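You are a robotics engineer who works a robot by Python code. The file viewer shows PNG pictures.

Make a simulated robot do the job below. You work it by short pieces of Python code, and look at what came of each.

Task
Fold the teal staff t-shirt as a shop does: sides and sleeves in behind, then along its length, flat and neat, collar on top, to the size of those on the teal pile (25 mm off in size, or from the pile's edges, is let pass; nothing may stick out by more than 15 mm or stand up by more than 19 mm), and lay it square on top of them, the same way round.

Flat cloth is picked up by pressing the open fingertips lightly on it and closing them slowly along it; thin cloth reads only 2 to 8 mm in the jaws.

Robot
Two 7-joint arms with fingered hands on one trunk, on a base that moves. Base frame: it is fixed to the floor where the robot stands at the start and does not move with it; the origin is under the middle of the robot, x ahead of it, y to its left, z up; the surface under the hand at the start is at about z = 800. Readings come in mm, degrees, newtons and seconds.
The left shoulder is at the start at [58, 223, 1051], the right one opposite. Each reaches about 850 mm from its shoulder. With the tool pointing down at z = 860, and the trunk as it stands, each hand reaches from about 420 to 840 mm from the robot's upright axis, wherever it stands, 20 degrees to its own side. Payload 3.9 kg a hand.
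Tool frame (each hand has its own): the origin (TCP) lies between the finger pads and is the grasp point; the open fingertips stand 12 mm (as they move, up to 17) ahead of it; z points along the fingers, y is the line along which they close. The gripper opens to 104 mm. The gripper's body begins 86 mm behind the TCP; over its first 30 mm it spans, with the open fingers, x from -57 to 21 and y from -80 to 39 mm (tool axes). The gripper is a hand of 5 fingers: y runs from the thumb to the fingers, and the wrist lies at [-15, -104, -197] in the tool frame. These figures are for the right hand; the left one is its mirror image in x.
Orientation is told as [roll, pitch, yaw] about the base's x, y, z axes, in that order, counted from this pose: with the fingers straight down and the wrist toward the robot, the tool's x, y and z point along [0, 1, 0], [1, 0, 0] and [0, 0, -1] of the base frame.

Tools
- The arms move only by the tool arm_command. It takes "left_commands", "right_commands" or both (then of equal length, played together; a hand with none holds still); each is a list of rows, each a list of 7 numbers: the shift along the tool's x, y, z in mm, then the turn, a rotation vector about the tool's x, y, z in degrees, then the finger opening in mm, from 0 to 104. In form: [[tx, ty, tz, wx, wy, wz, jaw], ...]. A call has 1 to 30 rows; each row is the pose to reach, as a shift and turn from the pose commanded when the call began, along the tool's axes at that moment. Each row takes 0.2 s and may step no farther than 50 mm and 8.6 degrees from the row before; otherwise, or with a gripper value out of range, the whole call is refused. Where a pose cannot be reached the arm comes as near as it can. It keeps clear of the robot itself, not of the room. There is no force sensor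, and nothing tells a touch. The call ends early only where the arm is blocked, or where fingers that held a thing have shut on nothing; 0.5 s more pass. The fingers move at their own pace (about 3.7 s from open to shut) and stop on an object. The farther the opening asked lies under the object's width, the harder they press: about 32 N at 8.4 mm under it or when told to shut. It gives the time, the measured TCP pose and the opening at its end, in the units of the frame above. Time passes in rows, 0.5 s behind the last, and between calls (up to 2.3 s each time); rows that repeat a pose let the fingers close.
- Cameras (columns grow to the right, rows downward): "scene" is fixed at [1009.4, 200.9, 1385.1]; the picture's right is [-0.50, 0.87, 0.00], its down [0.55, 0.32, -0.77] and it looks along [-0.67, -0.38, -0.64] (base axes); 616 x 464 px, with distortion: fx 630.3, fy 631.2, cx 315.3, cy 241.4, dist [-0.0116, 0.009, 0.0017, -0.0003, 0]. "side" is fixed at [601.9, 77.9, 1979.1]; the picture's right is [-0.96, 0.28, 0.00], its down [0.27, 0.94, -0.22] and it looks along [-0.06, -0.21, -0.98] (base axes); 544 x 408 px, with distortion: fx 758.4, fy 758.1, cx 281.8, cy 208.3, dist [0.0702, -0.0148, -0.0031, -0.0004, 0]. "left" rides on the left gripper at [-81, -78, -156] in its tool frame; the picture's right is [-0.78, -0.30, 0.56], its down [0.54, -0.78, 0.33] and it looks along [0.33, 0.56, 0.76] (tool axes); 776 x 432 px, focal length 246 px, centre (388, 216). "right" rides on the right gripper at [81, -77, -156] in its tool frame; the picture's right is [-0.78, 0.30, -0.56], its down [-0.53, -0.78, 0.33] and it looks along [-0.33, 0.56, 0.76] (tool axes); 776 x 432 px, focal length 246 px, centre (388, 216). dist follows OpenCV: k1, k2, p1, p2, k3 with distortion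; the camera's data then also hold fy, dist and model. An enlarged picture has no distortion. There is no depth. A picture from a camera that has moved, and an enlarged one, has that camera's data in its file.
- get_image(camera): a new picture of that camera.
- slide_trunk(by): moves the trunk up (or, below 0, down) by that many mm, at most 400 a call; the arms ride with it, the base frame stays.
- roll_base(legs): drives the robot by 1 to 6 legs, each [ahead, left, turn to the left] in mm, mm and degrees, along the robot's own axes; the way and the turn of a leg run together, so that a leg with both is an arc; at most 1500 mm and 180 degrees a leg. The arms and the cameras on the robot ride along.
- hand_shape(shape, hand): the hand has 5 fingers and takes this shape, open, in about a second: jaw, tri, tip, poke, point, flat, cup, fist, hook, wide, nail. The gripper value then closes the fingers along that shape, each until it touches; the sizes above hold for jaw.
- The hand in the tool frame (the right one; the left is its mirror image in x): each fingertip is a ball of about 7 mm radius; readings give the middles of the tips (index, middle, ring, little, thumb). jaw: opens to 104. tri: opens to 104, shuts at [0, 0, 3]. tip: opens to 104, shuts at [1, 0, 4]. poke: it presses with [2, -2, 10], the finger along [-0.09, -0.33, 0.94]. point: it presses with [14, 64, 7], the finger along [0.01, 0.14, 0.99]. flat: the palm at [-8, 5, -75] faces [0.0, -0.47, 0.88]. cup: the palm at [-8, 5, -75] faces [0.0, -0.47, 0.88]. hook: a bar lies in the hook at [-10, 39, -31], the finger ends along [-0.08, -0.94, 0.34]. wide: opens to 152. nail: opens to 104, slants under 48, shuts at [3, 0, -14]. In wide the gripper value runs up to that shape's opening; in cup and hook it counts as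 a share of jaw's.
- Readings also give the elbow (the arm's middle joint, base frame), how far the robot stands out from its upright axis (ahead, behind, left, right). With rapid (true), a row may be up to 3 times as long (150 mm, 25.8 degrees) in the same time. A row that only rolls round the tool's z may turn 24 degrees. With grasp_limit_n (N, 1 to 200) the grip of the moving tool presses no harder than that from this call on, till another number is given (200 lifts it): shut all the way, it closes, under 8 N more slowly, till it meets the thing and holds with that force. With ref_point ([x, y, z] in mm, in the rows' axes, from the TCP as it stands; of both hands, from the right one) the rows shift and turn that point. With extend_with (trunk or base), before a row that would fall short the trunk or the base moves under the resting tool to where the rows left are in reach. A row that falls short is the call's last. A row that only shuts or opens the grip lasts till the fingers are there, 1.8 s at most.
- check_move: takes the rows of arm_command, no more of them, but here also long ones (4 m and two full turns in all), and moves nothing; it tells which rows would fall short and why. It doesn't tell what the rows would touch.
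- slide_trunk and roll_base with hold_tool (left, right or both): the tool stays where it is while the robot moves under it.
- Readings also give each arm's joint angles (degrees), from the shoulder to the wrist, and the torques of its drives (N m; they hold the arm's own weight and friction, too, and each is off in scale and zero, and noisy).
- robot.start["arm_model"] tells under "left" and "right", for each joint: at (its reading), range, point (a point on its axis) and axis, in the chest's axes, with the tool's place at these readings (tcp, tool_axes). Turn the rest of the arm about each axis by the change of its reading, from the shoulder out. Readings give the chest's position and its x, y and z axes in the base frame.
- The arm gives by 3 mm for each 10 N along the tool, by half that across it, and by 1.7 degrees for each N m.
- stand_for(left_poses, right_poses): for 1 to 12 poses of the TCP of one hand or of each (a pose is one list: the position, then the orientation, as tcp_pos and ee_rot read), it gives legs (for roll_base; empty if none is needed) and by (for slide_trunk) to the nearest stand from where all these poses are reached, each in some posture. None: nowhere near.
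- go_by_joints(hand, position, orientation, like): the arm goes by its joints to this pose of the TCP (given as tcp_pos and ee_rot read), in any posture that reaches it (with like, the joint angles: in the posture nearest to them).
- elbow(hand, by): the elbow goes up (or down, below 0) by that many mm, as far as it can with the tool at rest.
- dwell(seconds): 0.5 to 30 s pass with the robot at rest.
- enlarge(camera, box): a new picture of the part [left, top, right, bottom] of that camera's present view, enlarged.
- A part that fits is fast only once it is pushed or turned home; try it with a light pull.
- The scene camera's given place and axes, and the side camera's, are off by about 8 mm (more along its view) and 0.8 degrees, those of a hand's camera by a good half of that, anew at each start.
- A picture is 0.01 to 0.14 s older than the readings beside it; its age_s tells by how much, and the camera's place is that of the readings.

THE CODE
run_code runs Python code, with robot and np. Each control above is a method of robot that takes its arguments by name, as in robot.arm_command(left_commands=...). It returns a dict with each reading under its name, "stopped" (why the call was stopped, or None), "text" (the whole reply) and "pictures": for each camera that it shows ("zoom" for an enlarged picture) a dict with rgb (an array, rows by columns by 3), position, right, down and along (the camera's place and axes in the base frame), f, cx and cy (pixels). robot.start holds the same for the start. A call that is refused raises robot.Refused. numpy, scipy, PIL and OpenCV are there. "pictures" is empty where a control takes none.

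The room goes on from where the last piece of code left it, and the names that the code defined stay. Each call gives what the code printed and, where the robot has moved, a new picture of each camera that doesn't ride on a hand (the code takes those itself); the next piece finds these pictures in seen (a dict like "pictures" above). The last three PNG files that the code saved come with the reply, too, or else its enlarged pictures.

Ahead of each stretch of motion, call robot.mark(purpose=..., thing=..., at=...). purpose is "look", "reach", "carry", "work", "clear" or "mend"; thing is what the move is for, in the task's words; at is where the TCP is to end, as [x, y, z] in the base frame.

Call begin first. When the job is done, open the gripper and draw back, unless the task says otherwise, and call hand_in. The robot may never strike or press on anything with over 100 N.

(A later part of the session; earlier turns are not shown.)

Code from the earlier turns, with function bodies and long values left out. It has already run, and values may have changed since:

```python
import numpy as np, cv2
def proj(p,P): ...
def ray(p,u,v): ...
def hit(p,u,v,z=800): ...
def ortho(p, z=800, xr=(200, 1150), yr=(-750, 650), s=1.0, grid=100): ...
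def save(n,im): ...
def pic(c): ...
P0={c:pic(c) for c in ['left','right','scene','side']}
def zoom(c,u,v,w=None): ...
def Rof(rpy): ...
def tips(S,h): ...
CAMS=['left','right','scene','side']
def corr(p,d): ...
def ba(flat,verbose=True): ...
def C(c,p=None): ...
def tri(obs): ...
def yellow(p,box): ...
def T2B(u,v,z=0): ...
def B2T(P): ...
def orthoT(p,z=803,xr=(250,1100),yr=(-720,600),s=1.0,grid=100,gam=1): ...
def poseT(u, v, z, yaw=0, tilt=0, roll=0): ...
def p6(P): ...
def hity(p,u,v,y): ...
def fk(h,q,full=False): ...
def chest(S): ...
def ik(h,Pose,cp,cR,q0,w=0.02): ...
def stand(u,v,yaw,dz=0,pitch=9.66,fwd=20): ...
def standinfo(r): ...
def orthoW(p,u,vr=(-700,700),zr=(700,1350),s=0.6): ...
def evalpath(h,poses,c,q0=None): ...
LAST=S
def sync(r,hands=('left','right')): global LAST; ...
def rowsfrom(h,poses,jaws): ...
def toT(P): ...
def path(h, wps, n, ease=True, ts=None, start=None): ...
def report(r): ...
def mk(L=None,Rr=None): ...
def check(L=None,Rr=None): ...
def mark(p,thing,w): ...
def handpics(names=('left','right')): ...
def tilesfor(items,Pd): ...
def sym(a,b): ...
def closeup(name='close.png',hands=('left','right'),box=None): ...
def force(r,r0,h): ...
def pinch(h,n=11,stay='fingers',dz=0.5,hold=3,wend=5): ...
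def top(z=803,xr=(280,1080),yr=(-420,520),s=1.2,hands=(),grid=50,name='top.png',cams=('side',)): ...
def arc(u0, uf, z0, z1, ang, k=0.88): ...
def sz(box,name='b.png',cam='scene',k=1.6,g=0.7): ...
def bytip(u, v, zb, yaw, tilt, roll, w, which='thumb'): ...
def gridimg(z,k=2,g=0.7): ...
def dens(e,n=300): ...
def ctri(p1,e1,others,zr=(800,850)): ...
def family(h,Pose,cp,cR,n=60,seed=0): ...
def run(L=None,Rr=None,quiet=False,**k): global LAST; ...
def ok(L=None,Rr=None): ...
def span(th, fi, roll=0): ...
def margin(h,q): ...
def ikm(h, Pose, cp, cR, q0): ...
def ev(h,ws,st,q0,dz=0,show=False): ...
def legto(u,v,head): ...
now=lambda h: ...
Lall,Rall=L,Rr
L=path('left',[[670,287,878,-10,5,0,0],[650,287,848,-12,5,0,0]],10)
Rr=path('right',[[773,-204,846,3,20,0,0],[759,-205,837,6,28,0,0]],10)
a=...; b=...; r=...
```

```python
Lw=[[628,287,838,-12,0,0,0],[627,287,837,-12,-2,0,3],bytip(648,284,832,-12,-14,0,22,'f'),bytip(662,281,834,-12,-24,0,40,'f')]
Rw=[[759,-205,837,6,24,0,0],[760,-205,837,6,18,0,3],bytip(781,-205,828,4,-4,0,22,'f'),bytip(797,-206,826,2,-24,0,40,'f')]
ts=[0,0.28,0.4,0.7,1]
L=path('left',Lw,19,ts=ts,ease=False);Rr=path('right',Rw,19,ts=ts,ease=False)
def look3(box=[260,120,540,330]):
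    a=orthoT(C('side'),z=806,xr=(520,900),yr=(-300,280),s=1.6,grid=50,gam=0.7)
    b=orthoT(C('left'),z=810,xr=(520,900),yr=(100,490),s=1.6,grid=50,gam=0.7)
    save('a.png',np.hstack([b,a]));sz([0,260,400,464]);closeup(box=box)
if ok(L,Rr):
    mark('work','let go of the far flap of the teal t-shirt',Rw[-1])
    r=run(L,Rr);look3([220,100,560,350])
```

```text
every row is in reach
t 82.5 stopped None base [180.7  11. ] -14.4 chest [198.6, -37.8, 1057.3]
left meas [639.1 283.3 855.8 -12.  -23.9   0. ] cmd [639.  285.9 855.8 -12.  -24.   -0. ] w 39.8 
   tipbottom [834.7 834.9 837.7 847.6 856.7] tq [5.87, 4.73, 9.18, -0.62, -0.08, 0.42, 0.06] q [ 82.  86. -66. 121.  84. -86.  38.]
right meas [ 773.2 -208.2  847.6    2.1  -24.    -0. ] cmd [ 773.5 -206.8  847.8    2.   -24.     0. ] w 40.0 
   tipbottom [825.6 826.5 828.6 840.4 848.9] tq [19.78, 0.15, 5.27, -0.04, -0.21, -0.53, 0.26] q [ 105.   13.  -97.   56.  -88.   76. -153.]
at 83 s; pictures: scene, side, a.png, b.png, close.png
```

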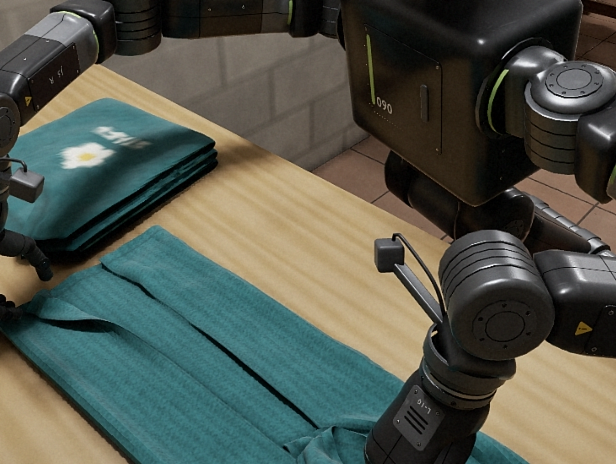

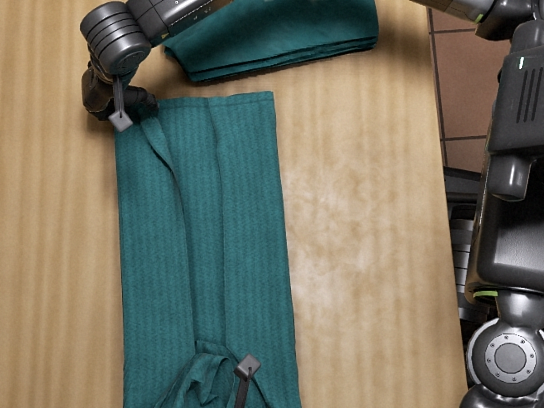

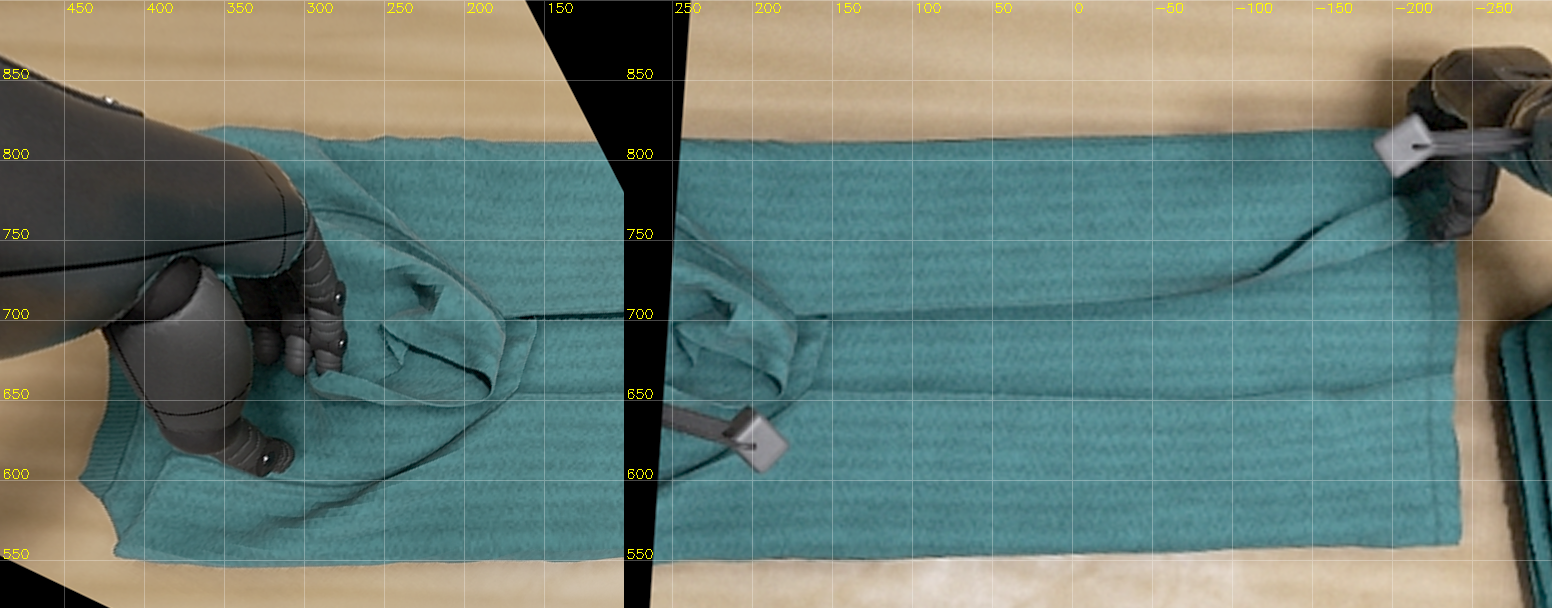

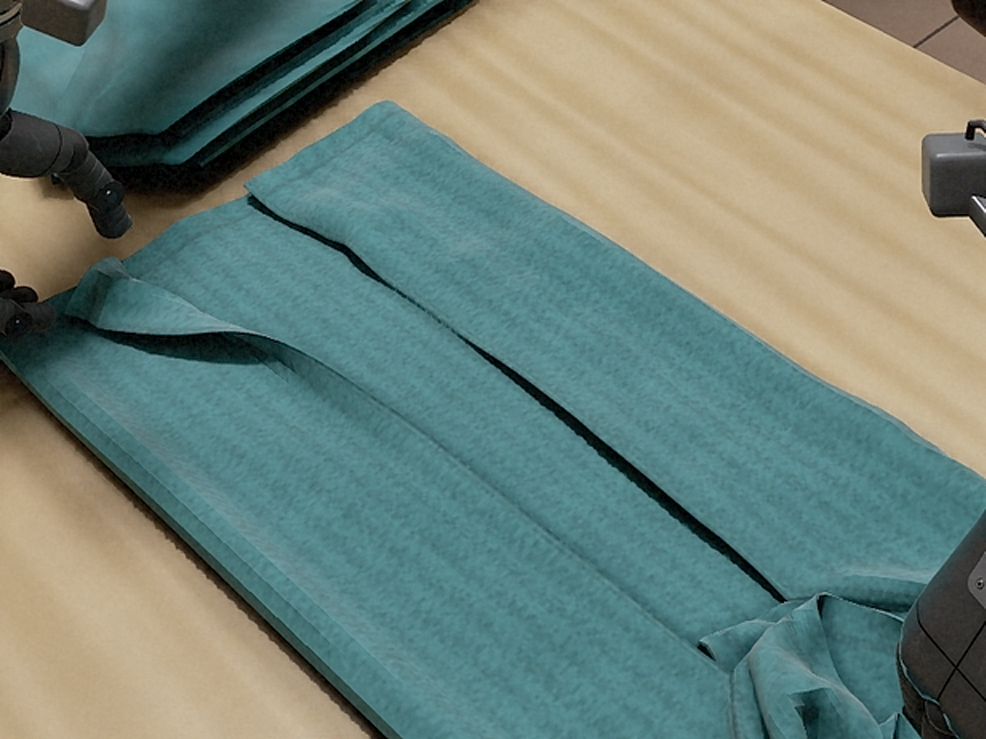

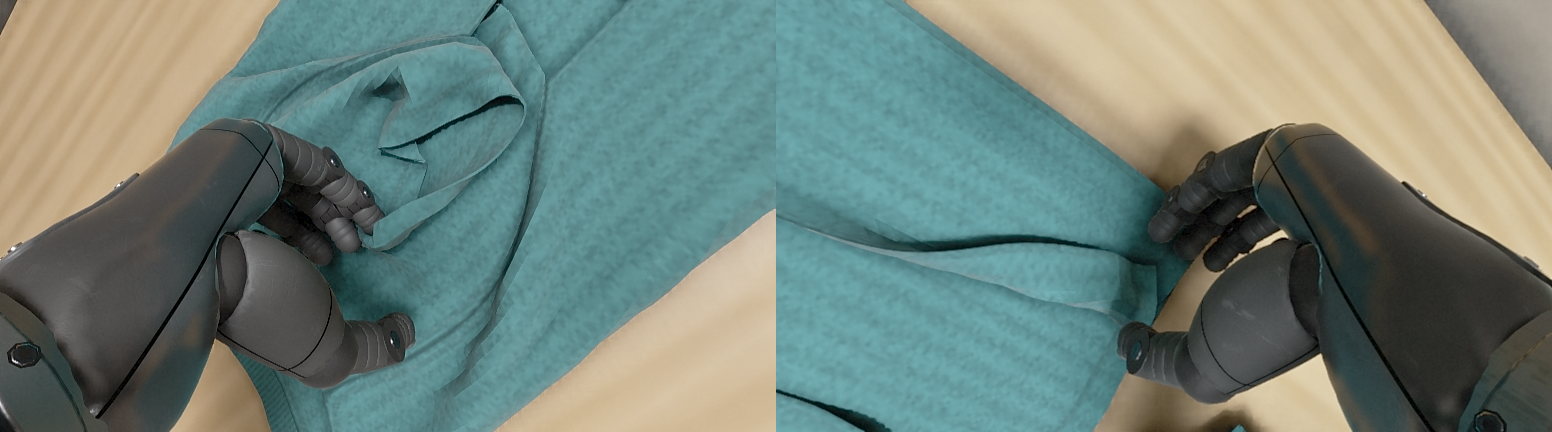

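```python
zA=C('left',robot.enlarge(camera='left',box=[300,110,520,310])['pictures']['zoom']);save('a.png',gridimg(zA,1.9,0.6))
zB=C('scene',robot.enlarge(camera='scene',box=[0,280,130,370])['pictures']['zoom'])
zD=C('right',robot.enlarge(camera='right',box=[260,190,440,300])['pictures']['zoom'])
t=np.zeros((740,986+776,3),np.uint8);b=gridimg(zB,1.6,0.55);t[:b.shape[0],:b.shape[1]]=b;d=gridimg(zD,1,0.55);t[:d.shape[0],986:986+d.shape[1]]=d;save('b.png',t)
zE=C('scene',robot.enlarge(camera='scene',box=[270,400,400,464])['pictures']['zoom'])
zC=C('side',robot.enlarge(camera='side',box=[140,325,260,408])['pictures']['zoom'])
t=np.zeros((700,924+816,3),np.uint8);b=gridimg(zE,1.5,0.6);t[:b.shape[0],:b.shape[1]]=b;d=gridimg(zC,1.5,0.6);t[:d.shape[0],924:924+d.shape[1]]=d;save('c.png',t)
```

```text
at 83 s; pictures: a.png, b.png, c.png
```

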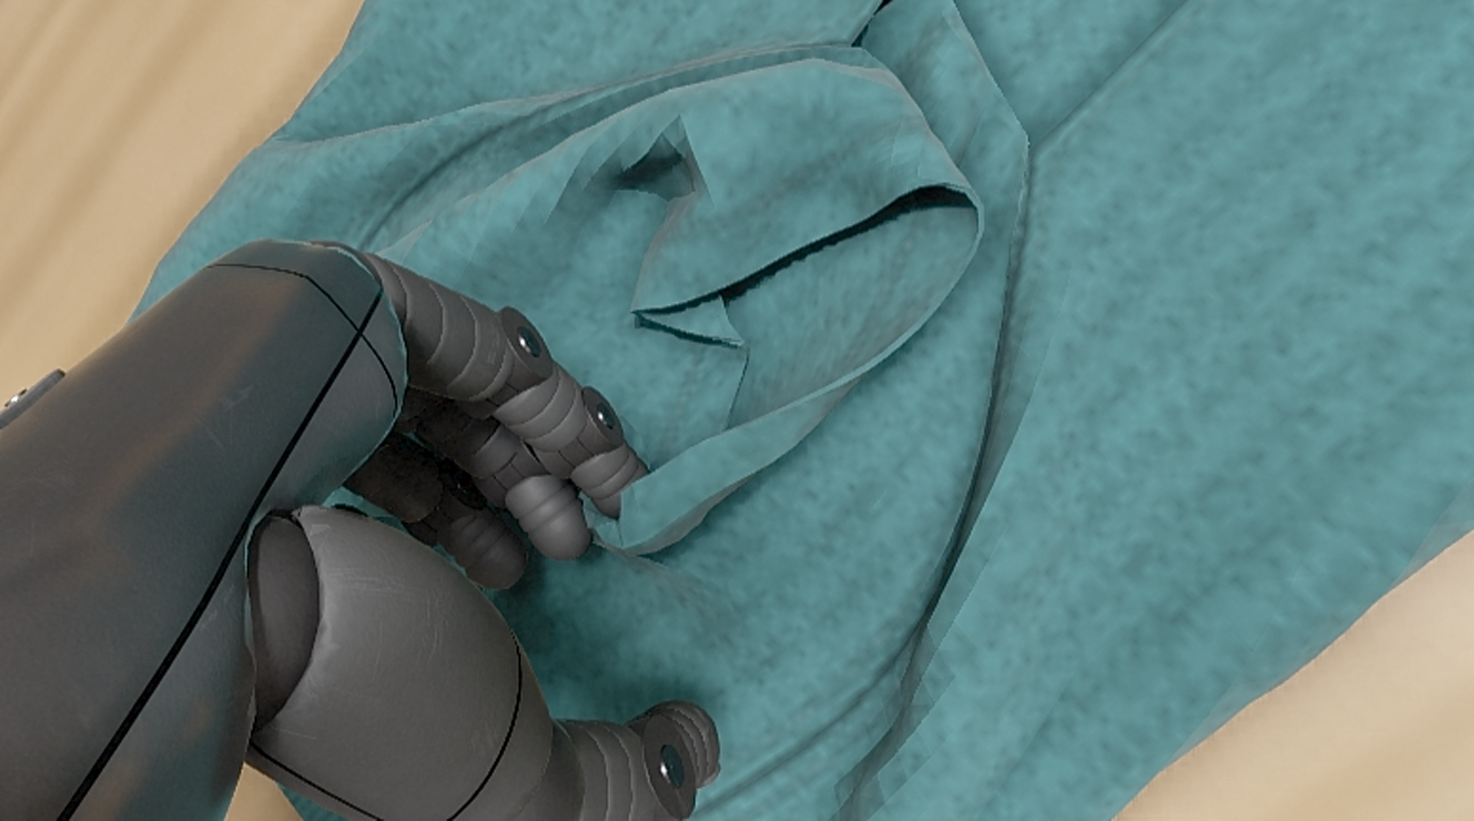

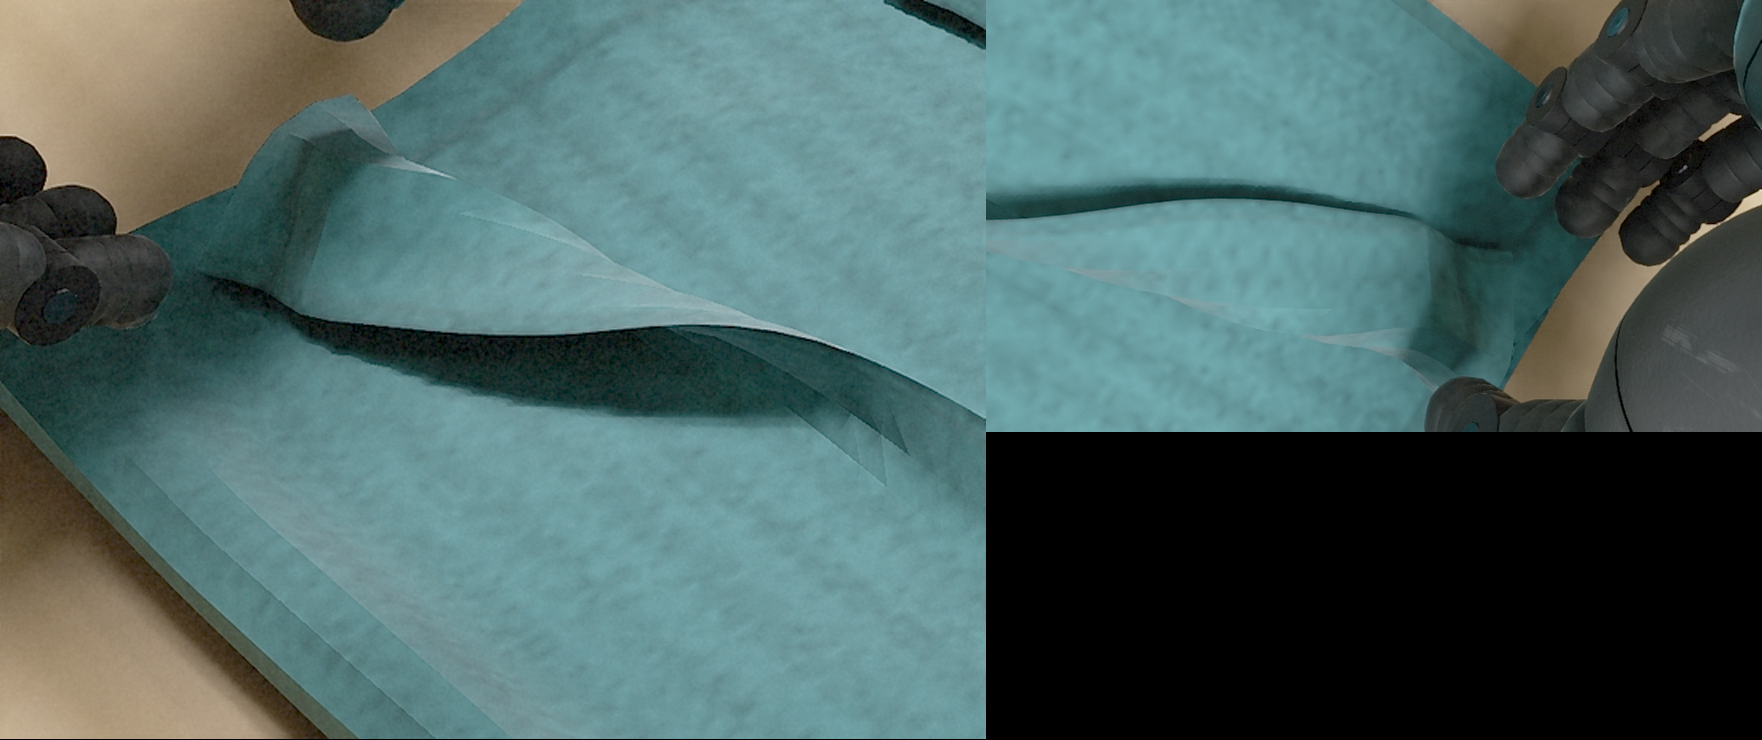

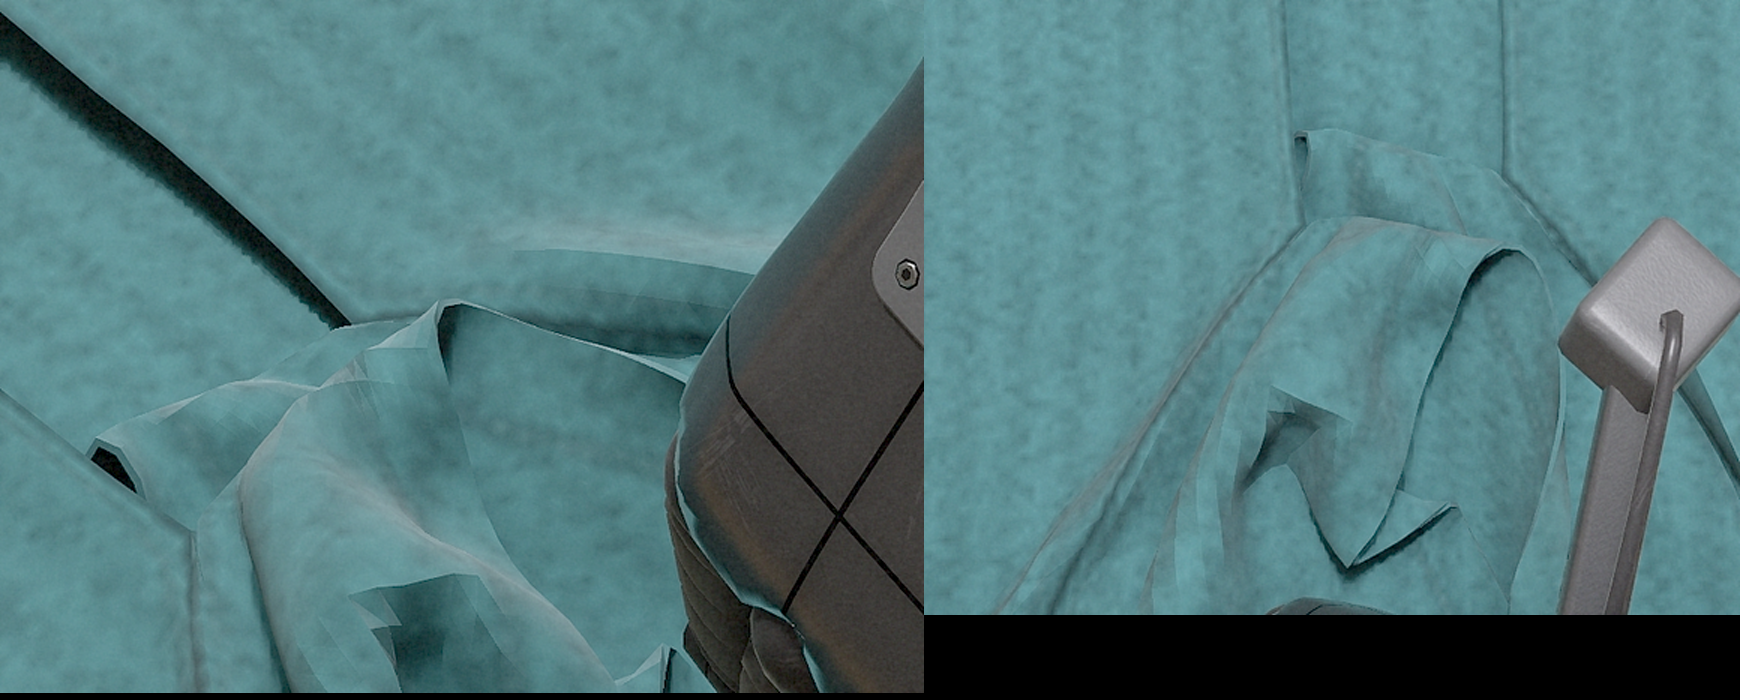

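```python
def T3(*o):
    X,e=tri([(p,np.array(uv)/k) for p,uv,k in o]);return B2T(X).round(),np.abs(e).max().round(1)
print('cuff corner',T3((zA,(945,184),1.9),(zE,(452,300),1.5),(zC,(582,248),1.5)))
print('pleat tip',T3((zA,(633,313),1.9),(zC,(428,565),1.5)))
print('pleat2',T3((zA,(745,345),1.9),(zC,(531,506),1.5),(zE,(668,647),1.5)))
print('dent',T3((zA,(681,116),1.9),(zC,(347,388),1.5),(zE,(350,594),1.5)))
print('near armpit',T3((zA,(1028,145),1.9),(zC,(580,173),1.5),(zE,(350,324),1.5)))
print('far armpit',T3((zA,(857,45),1.9),(zC,(380,225),1.5),(zE,(195,532),1.5)))
e1=np.array([(200,272),(300,313),(420,332),(550,335),(690,325),(800,335),(985,418)])/1.6
e2=np.array([(0,218),(100,210),(220,198),(330,203),(430,215),(460,240),(525,252)])
ctri(zB,e1,[(zD,e2)])
print([B2T(p).round() for p in tips(r,'left')])
```

```text
cuff corner (array([656., 184., 834.]), np.float64(6.1))
pleat tip (array([692., 249., 825.]), np.float64(2.6))
pleat2 (array([670., 237., 818.]), np.float64(3.8))
dent (array([705., 209., 844.]), np.float64(4.1))
near armpit (array([657., 166., 809.]), np.float64(3.2))
far armpit (array([700., 174., 813.]), np.float64(4.2))
[(array([ 782., -218.,  813.]), np.float64(4.5))]
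[(array([ 775., -198.,  812.]), np.float64(0.5))]
[(array([ 766., -173.,  819.]), np.float64(0.7))]
[(array([ 754., -150.,  825.]), np.float64(1.0))]
[(array([ 740., -131.,  830.]), np.float64(1.2))]
[(array([ 727., -121.,  824.]), np.float64(26.0))]
[(array([ 708., -106.,  800.]), np.float64(146.4))]
[array([660., 273., 842.]), array([664., 289., 842.]), array([668., 305., 845.]), array([679., 319., 855.]), array([613., 288., 864.])]
at 83 s; pictures: none, as the robot has not moved
```

```python
Lw=[bytip(652,282,830,-12,-26,0,40,'f'),bytip(625,284,823,-12,-28,0,40,'f'),bytip(595,287,818,-12,-28,0,40,'f'),bytip(572,289,818,-12,-28,0,40,'f'),bytip(566,290,850,-12,-28,0,40,'f'),bytip(590,300,900,-12,-28,0,40,'f')]
Rw=[bytip(800,-160,828,22,-30,0,34,'f'),bytip(783,-152,811.5,36,-34,0,34,'f'),bytip(748,-178,811,36,-34,0,34,'f'),bytip(718,-201,811.5,30,-34,0,34,'f'),bytip(692,-213,813,20,-34,0,34,'f'),bytip(690,-200,870,12,-30,0,34,'f')]
ts=[0,0.2,0.36,0.53,0.69,0.84,1]
L=path('left',Lw,26,ts=ts,ease=False);Rr=path('right',Rw,26,ts=ts,ease=False)
if ok(L,Rr):
    mark('work','smooth the far flap and sleeve of the teal t-shirt',Rw[-1])
    r=run(L,Rr);look3([200,40,600,330])
```

```text
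right hand would fall short: row 5, 6, 7, 8, 9, 10, 11, 12, 13, 14, 15, 16, 17, 18 (row 5: joint 7 at its end (1 is at the shoulder); short by 5.0 mm and 5.0 degrees; another posture of the arm reaches the last pose; with extend_with the robot looks for a place from which the rows are in reach)
at 83 s; pictures: scene, side
```

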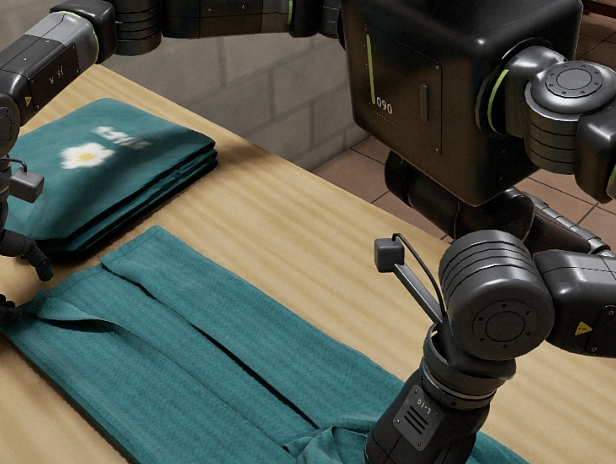

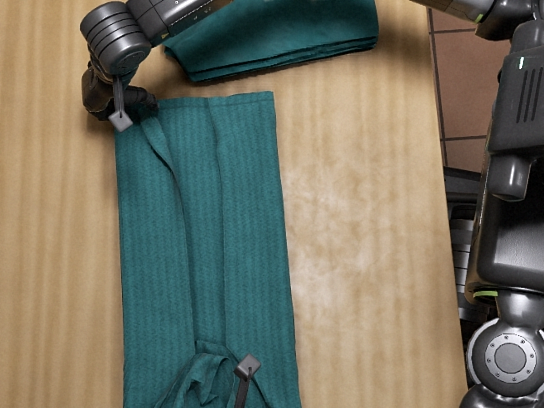

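```python
Rw=[bytip(798,-165,828,6,-26,-6,34,'f'),bytip(781,-154,813,10,-30,-12,34,'f'),bytip(748,-182,812.5,12,-30,-12,34,'f'),bytip(718,-205,812.5,12,-30,-8,34,'f'),bytip(692,-212,813,12,-30,-4,34,'f'),bytip(690,-195,870,8,-28,0,34,'f')]
Rr=path('right',Rw,26,ts=ts,ease=False)
for w in Rw:
    P,R=poseT(*w[:6]);h=w[6]/2+7.5
    print([ (B2T(P+R@np.array(t))-[0,0,7]).round() for t in([6,h,4],[-11,h,4],[-27,h,0],[-43,h+2,-12],[0,-h,3])])
if ok(L,Rr):
    mark('work','smooth the far flap and sleeve of the teal t-shirt',Rw[-1])
    r=run(L,Rr);look3([200,40,600,330])
```

```text
[array([ 797., -159.,  827.]), array([ 800., -176.,  829.]), array([ 804., -191.,  834.]), array([ 813., -205.,  845.]), array([ 755., -169.,  850.])]
[array([ 779., -148.,  812.]), array([ 784., -164.,  815.]), array([ 790., -178.,  821.]), array([ 802., -190.,  833.]), array([ 740., -161.,  838.])]
[array([ 746., -176.,  811.]), array([ 751., -192.,  814.]), array([ 758., -206.,  821.]), array([ 770., -217.,  833.]), array([ 707., -191.,  838.])]
[array([ 716., -199.,  812.]), array([ 721., -215.,  814.]), array([ 727., -230.,  819.]), array([ 739., -242.,  830.]), array([ 677., -214.,  838.])]
[array([ 691., -206.,  813.]), array([ 695., -223.,  814.]), array([ 700., -237.,  818.]), array([ 712., -251.,  828.]), array([ 651., -221.,  838.])]
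[array([ 689., -189.,  870.]), array([ 692., -206.,  870.]), array([ 696., -221.,  874.]), array([ 705., -236.,  883.]), array([ 648., -201.,  894.])]
every row is in reach
t 88.3 stopped None base [180.7  11. ] -14.4 chest [198.7, -37.6, 1056.6]
left meas [568.8 303.  923.8 -11.9 -28.    0.2] cmd [568.1 304.7 923.4 -12.  -28.   -0. ] w 40.0 
   tipbottom [901.1 901.3 904.1 913.5 926.6] tq [4.62, 4.98, 8.6, -1.78, 0.01, 0.17, 0.02] q [ 85.  94. -54. 128.  98. -99.  38.]
right meas [ 670.9 -198.5  891.7    8.1  -28.    -0.2] cmd [ 670.4 -197.7  892.     8.   -28.     0. ] w 33.7 
   tipbottom [869.3 870.2 872.7 881.9 893.6] tq [18.02, -0.19, 6.2, -0.17, -0.17, -0.26, 0.2] q [ 112.   25.  -97.   85.  -84.   82. -144.]
at 88 s; pictures: scene, side, a.png, b.png, close.png
```

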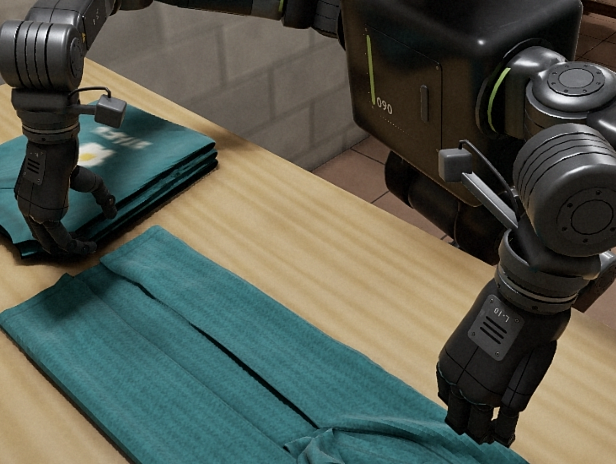

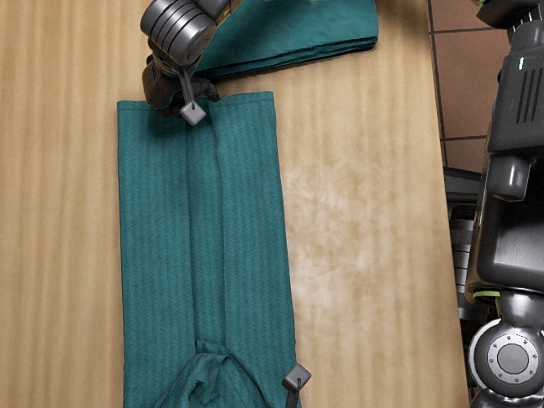

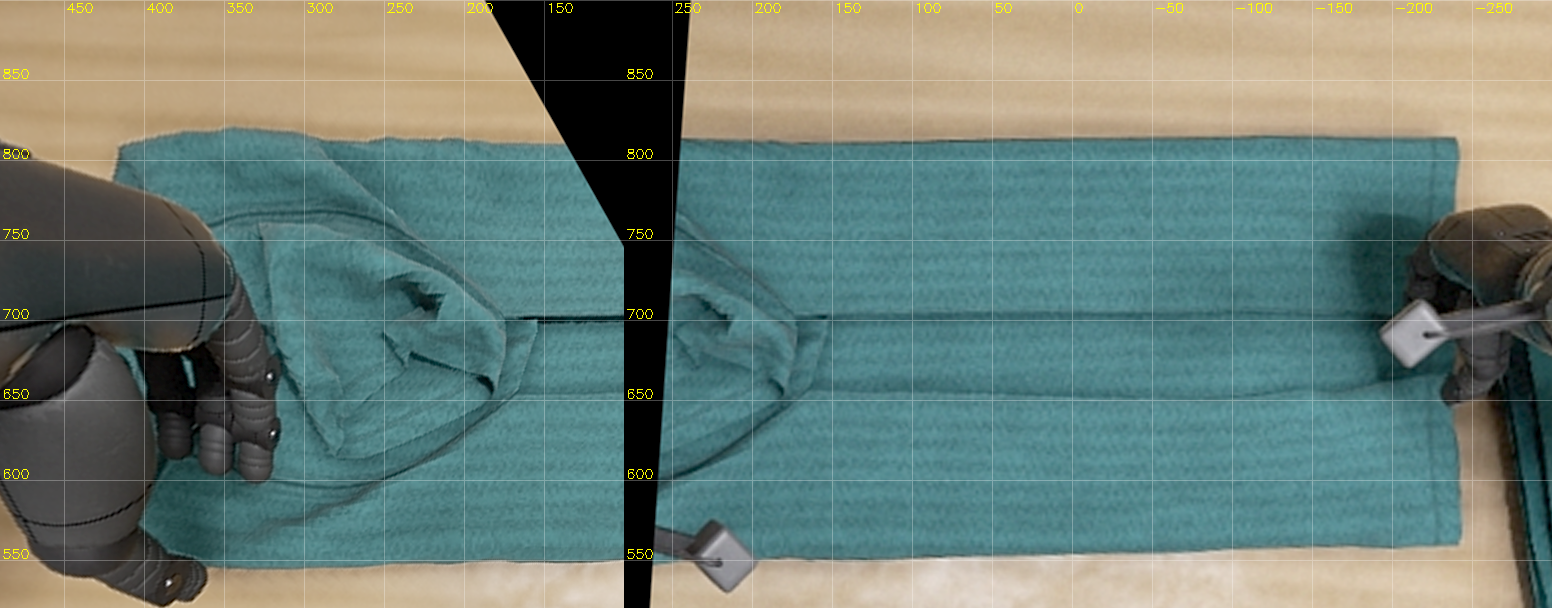

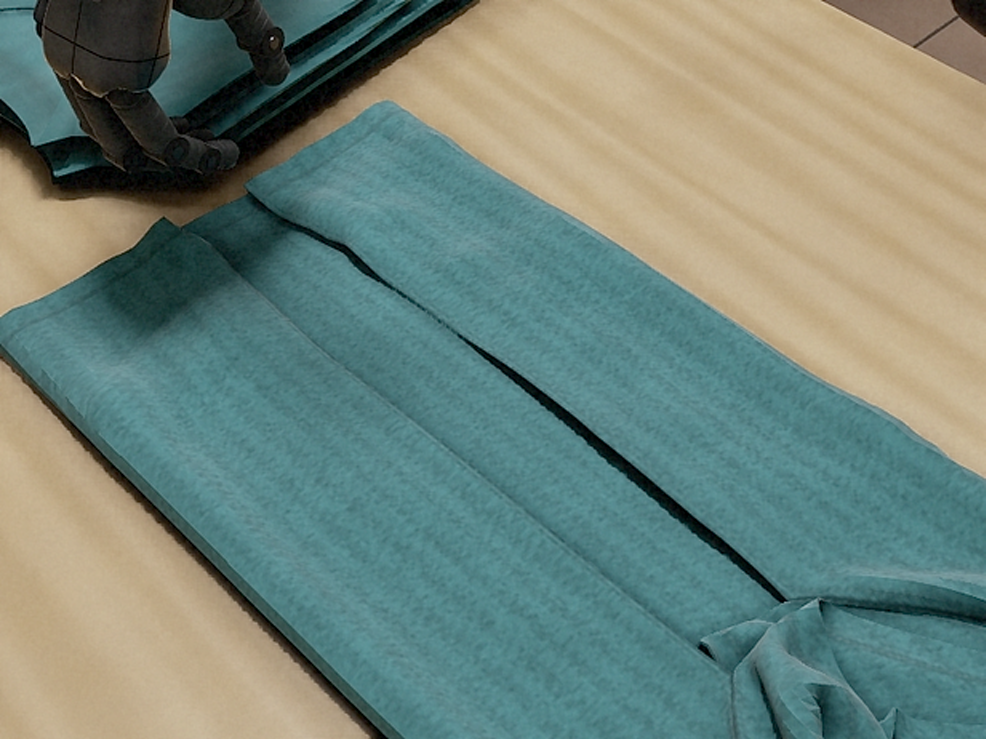

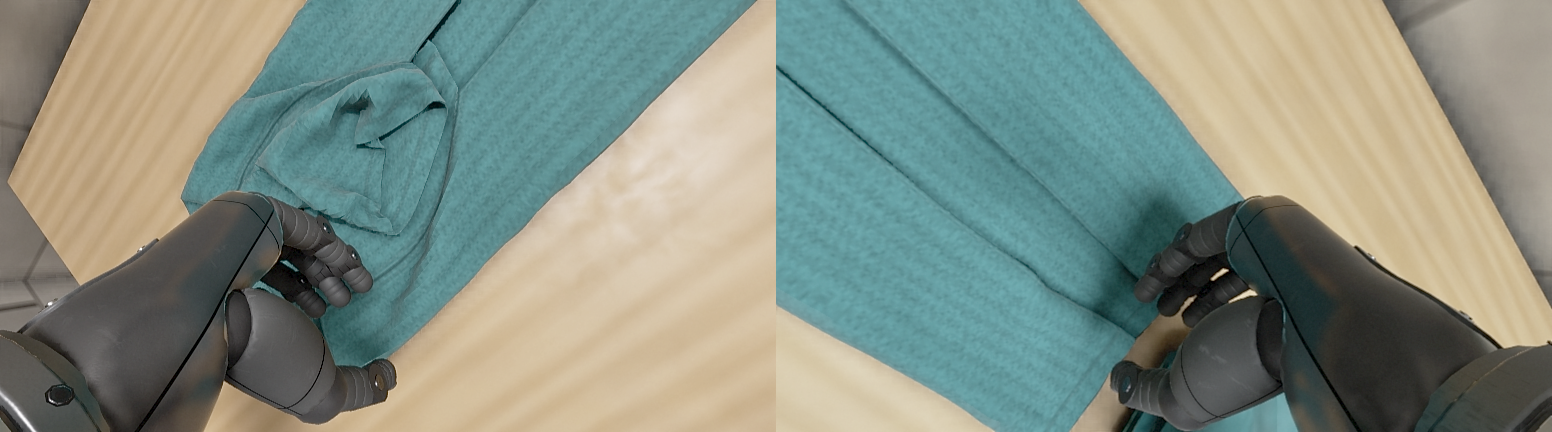

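```python
zA=C('left',robot.enlarge(camera='left',box=[280,70,470,250])['pictures']['zoom']);save('a.png',gridimg(zA,1.9,0.6))
zE=C('scene',robot.enlarge(camera='scene',box=[270,390,430,464])['pictures']['zoom'])
zC=C('side',robot.enlarge(camera='side',box=[140,325,260,408])['pictures']['zoom'])
t=np.zeros((700,924+816,3),np.uint8);b=gridimg(zE,1.5,0.6);t[:b.shape[0],:b.shape[1]]=b;d=gridimg(zC,1.5,0.6);t[:d.shape[0],924:924+d.shape[1]]=d;save('c.png',t)
Q={c:C(c,P0[c]) for c in CAMS}
a=yellow(Q['scene'],(70,145,105,170));b=yellow(Q['right'],(438,345,462,380));X,e=tri([(Q['scene'],a),(Q['right'],b)]);print('flower',B2T(X),e)
ims=[orthoT(p,z=846,xr=(350,770),yr=(-610,-230),s=1.4,grid=50,gam=0.8) for p in (Q['scene'],Q['right'],C('side',P2_side) if 'P2_side' in globals() else Q['side'])]
save('b.png',np.hstack(ims))
```

```text
flower [ 557.34870827 -420.74692571  848.02394398] [array([1.1, 1. ]), array([1.2, 0.1])]
at 88 s; pictures: a.png, c.png, b.png
```

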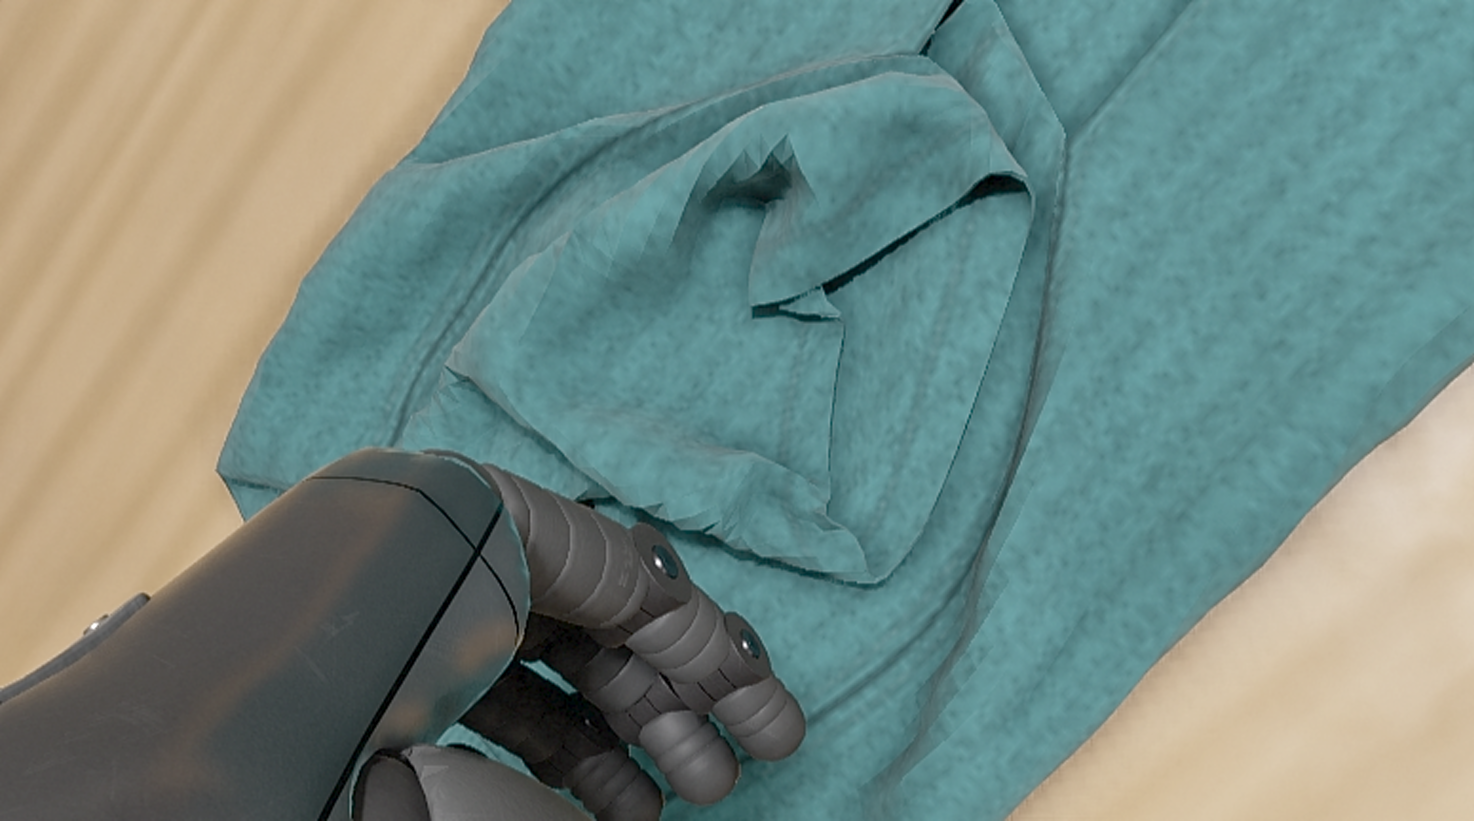

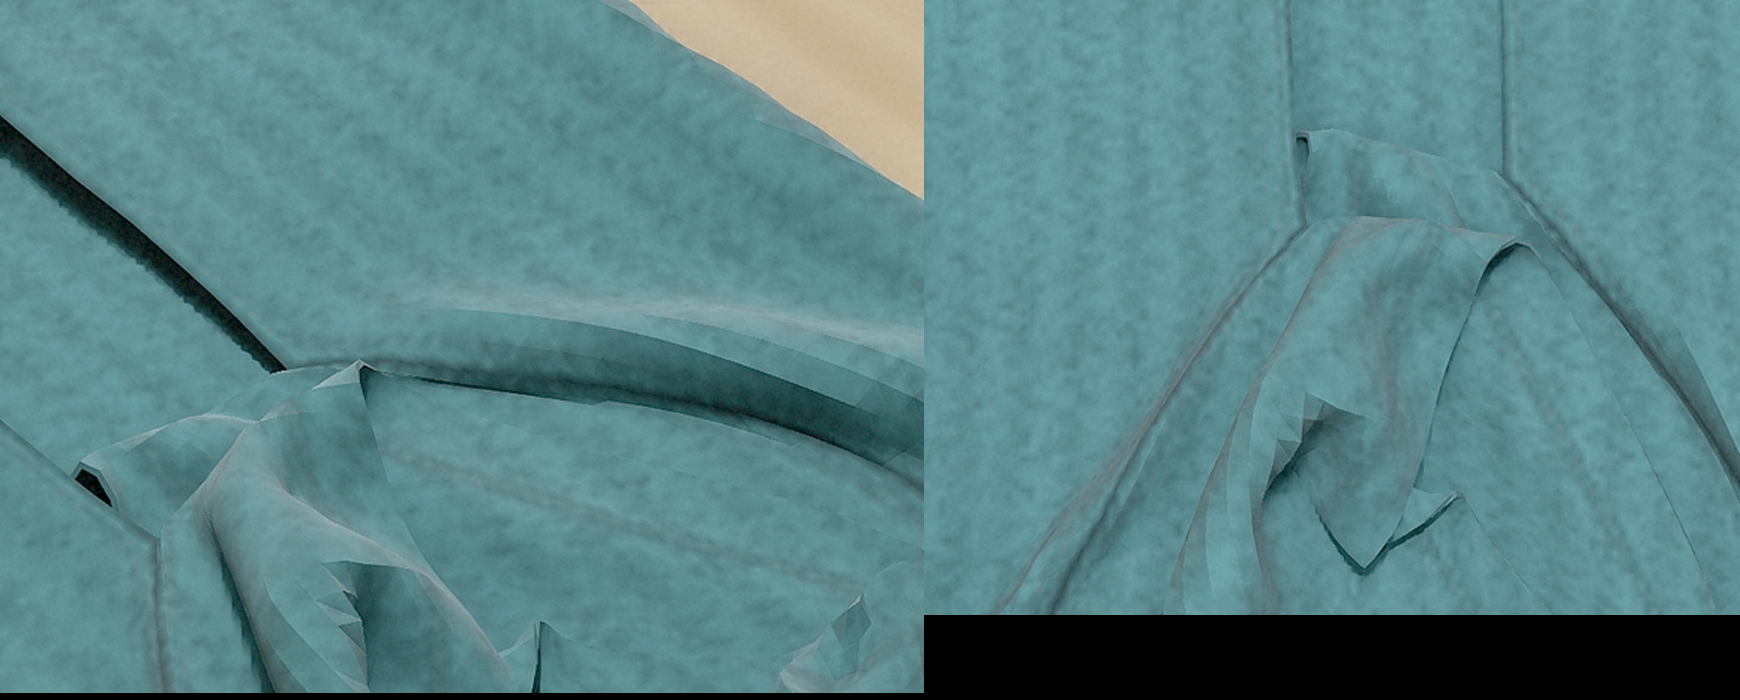

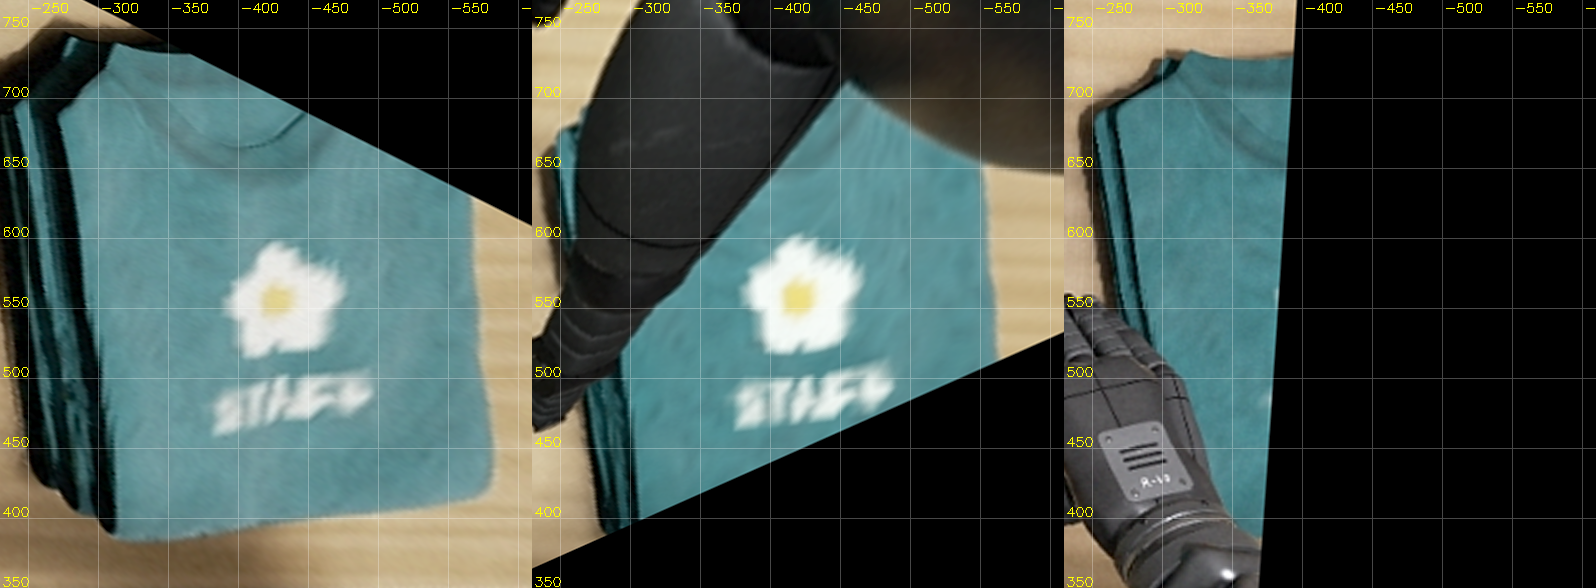

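```python
print('tip crumple',T3((zA,(828,498),1.9),(zE,(860,596),1.5)),T3((zA,(828,516),1.9),(zE,(860,596),1.5)),T3((zA,(755,455),1.9),(zE,(780,675),1.5)))
print('cuff corner',T3((zA,(1020,174),1.9),(zE,(360,362),1.5),(zC,(594,238),1.5)))
print('pleat tip',T3((zA,(752,307),1.9),(zC,(441,567),1.5)))
print('pleat2',T3((zA,(840,318),1.9),(zC,(536,495),1.5),(zE,(540,622),1.5)))
print('dent',T3((zA,(788,136),1.9),(zC,(382,394),1.5),(zE,(324,563),1.5)))
zF=C('scene',robot.enlarge(camera='scene',box=[360,400,470,464])['pictures']['zoom']);save('c.png',gridimg(zF,2,0.55))
zG=C('left',robot.enlarge(camera='left',box=[330,130,450,230])['pictures']['zoom']);save('a.png',gridimg(zG,1.9,0.6))
save('b.png',orthoT(zA,z=820,xr=(560,830),yr=(140,430),s=3.5,grid=25,gam=0.6))
```

```text
tip crumple (array([633., 272., 826.]), np.float64(9.2)) (array([631., 274., 824.]), np.float64(0.4)) (array([655., 274., 831.]), np.float64(1.8))
cuff corner (array([653., 181., 823.]), np.float64(2.0))
pleat tip (array([690., 250., 813.]), np.float64(2.4))
pleat2 (array([668., 235., 817.]), np.float64(2.7))
dent (array([697., 211., 844.]), np.float64(3.9))
at 88 s; pictures: c.png, a.png, b.png
```

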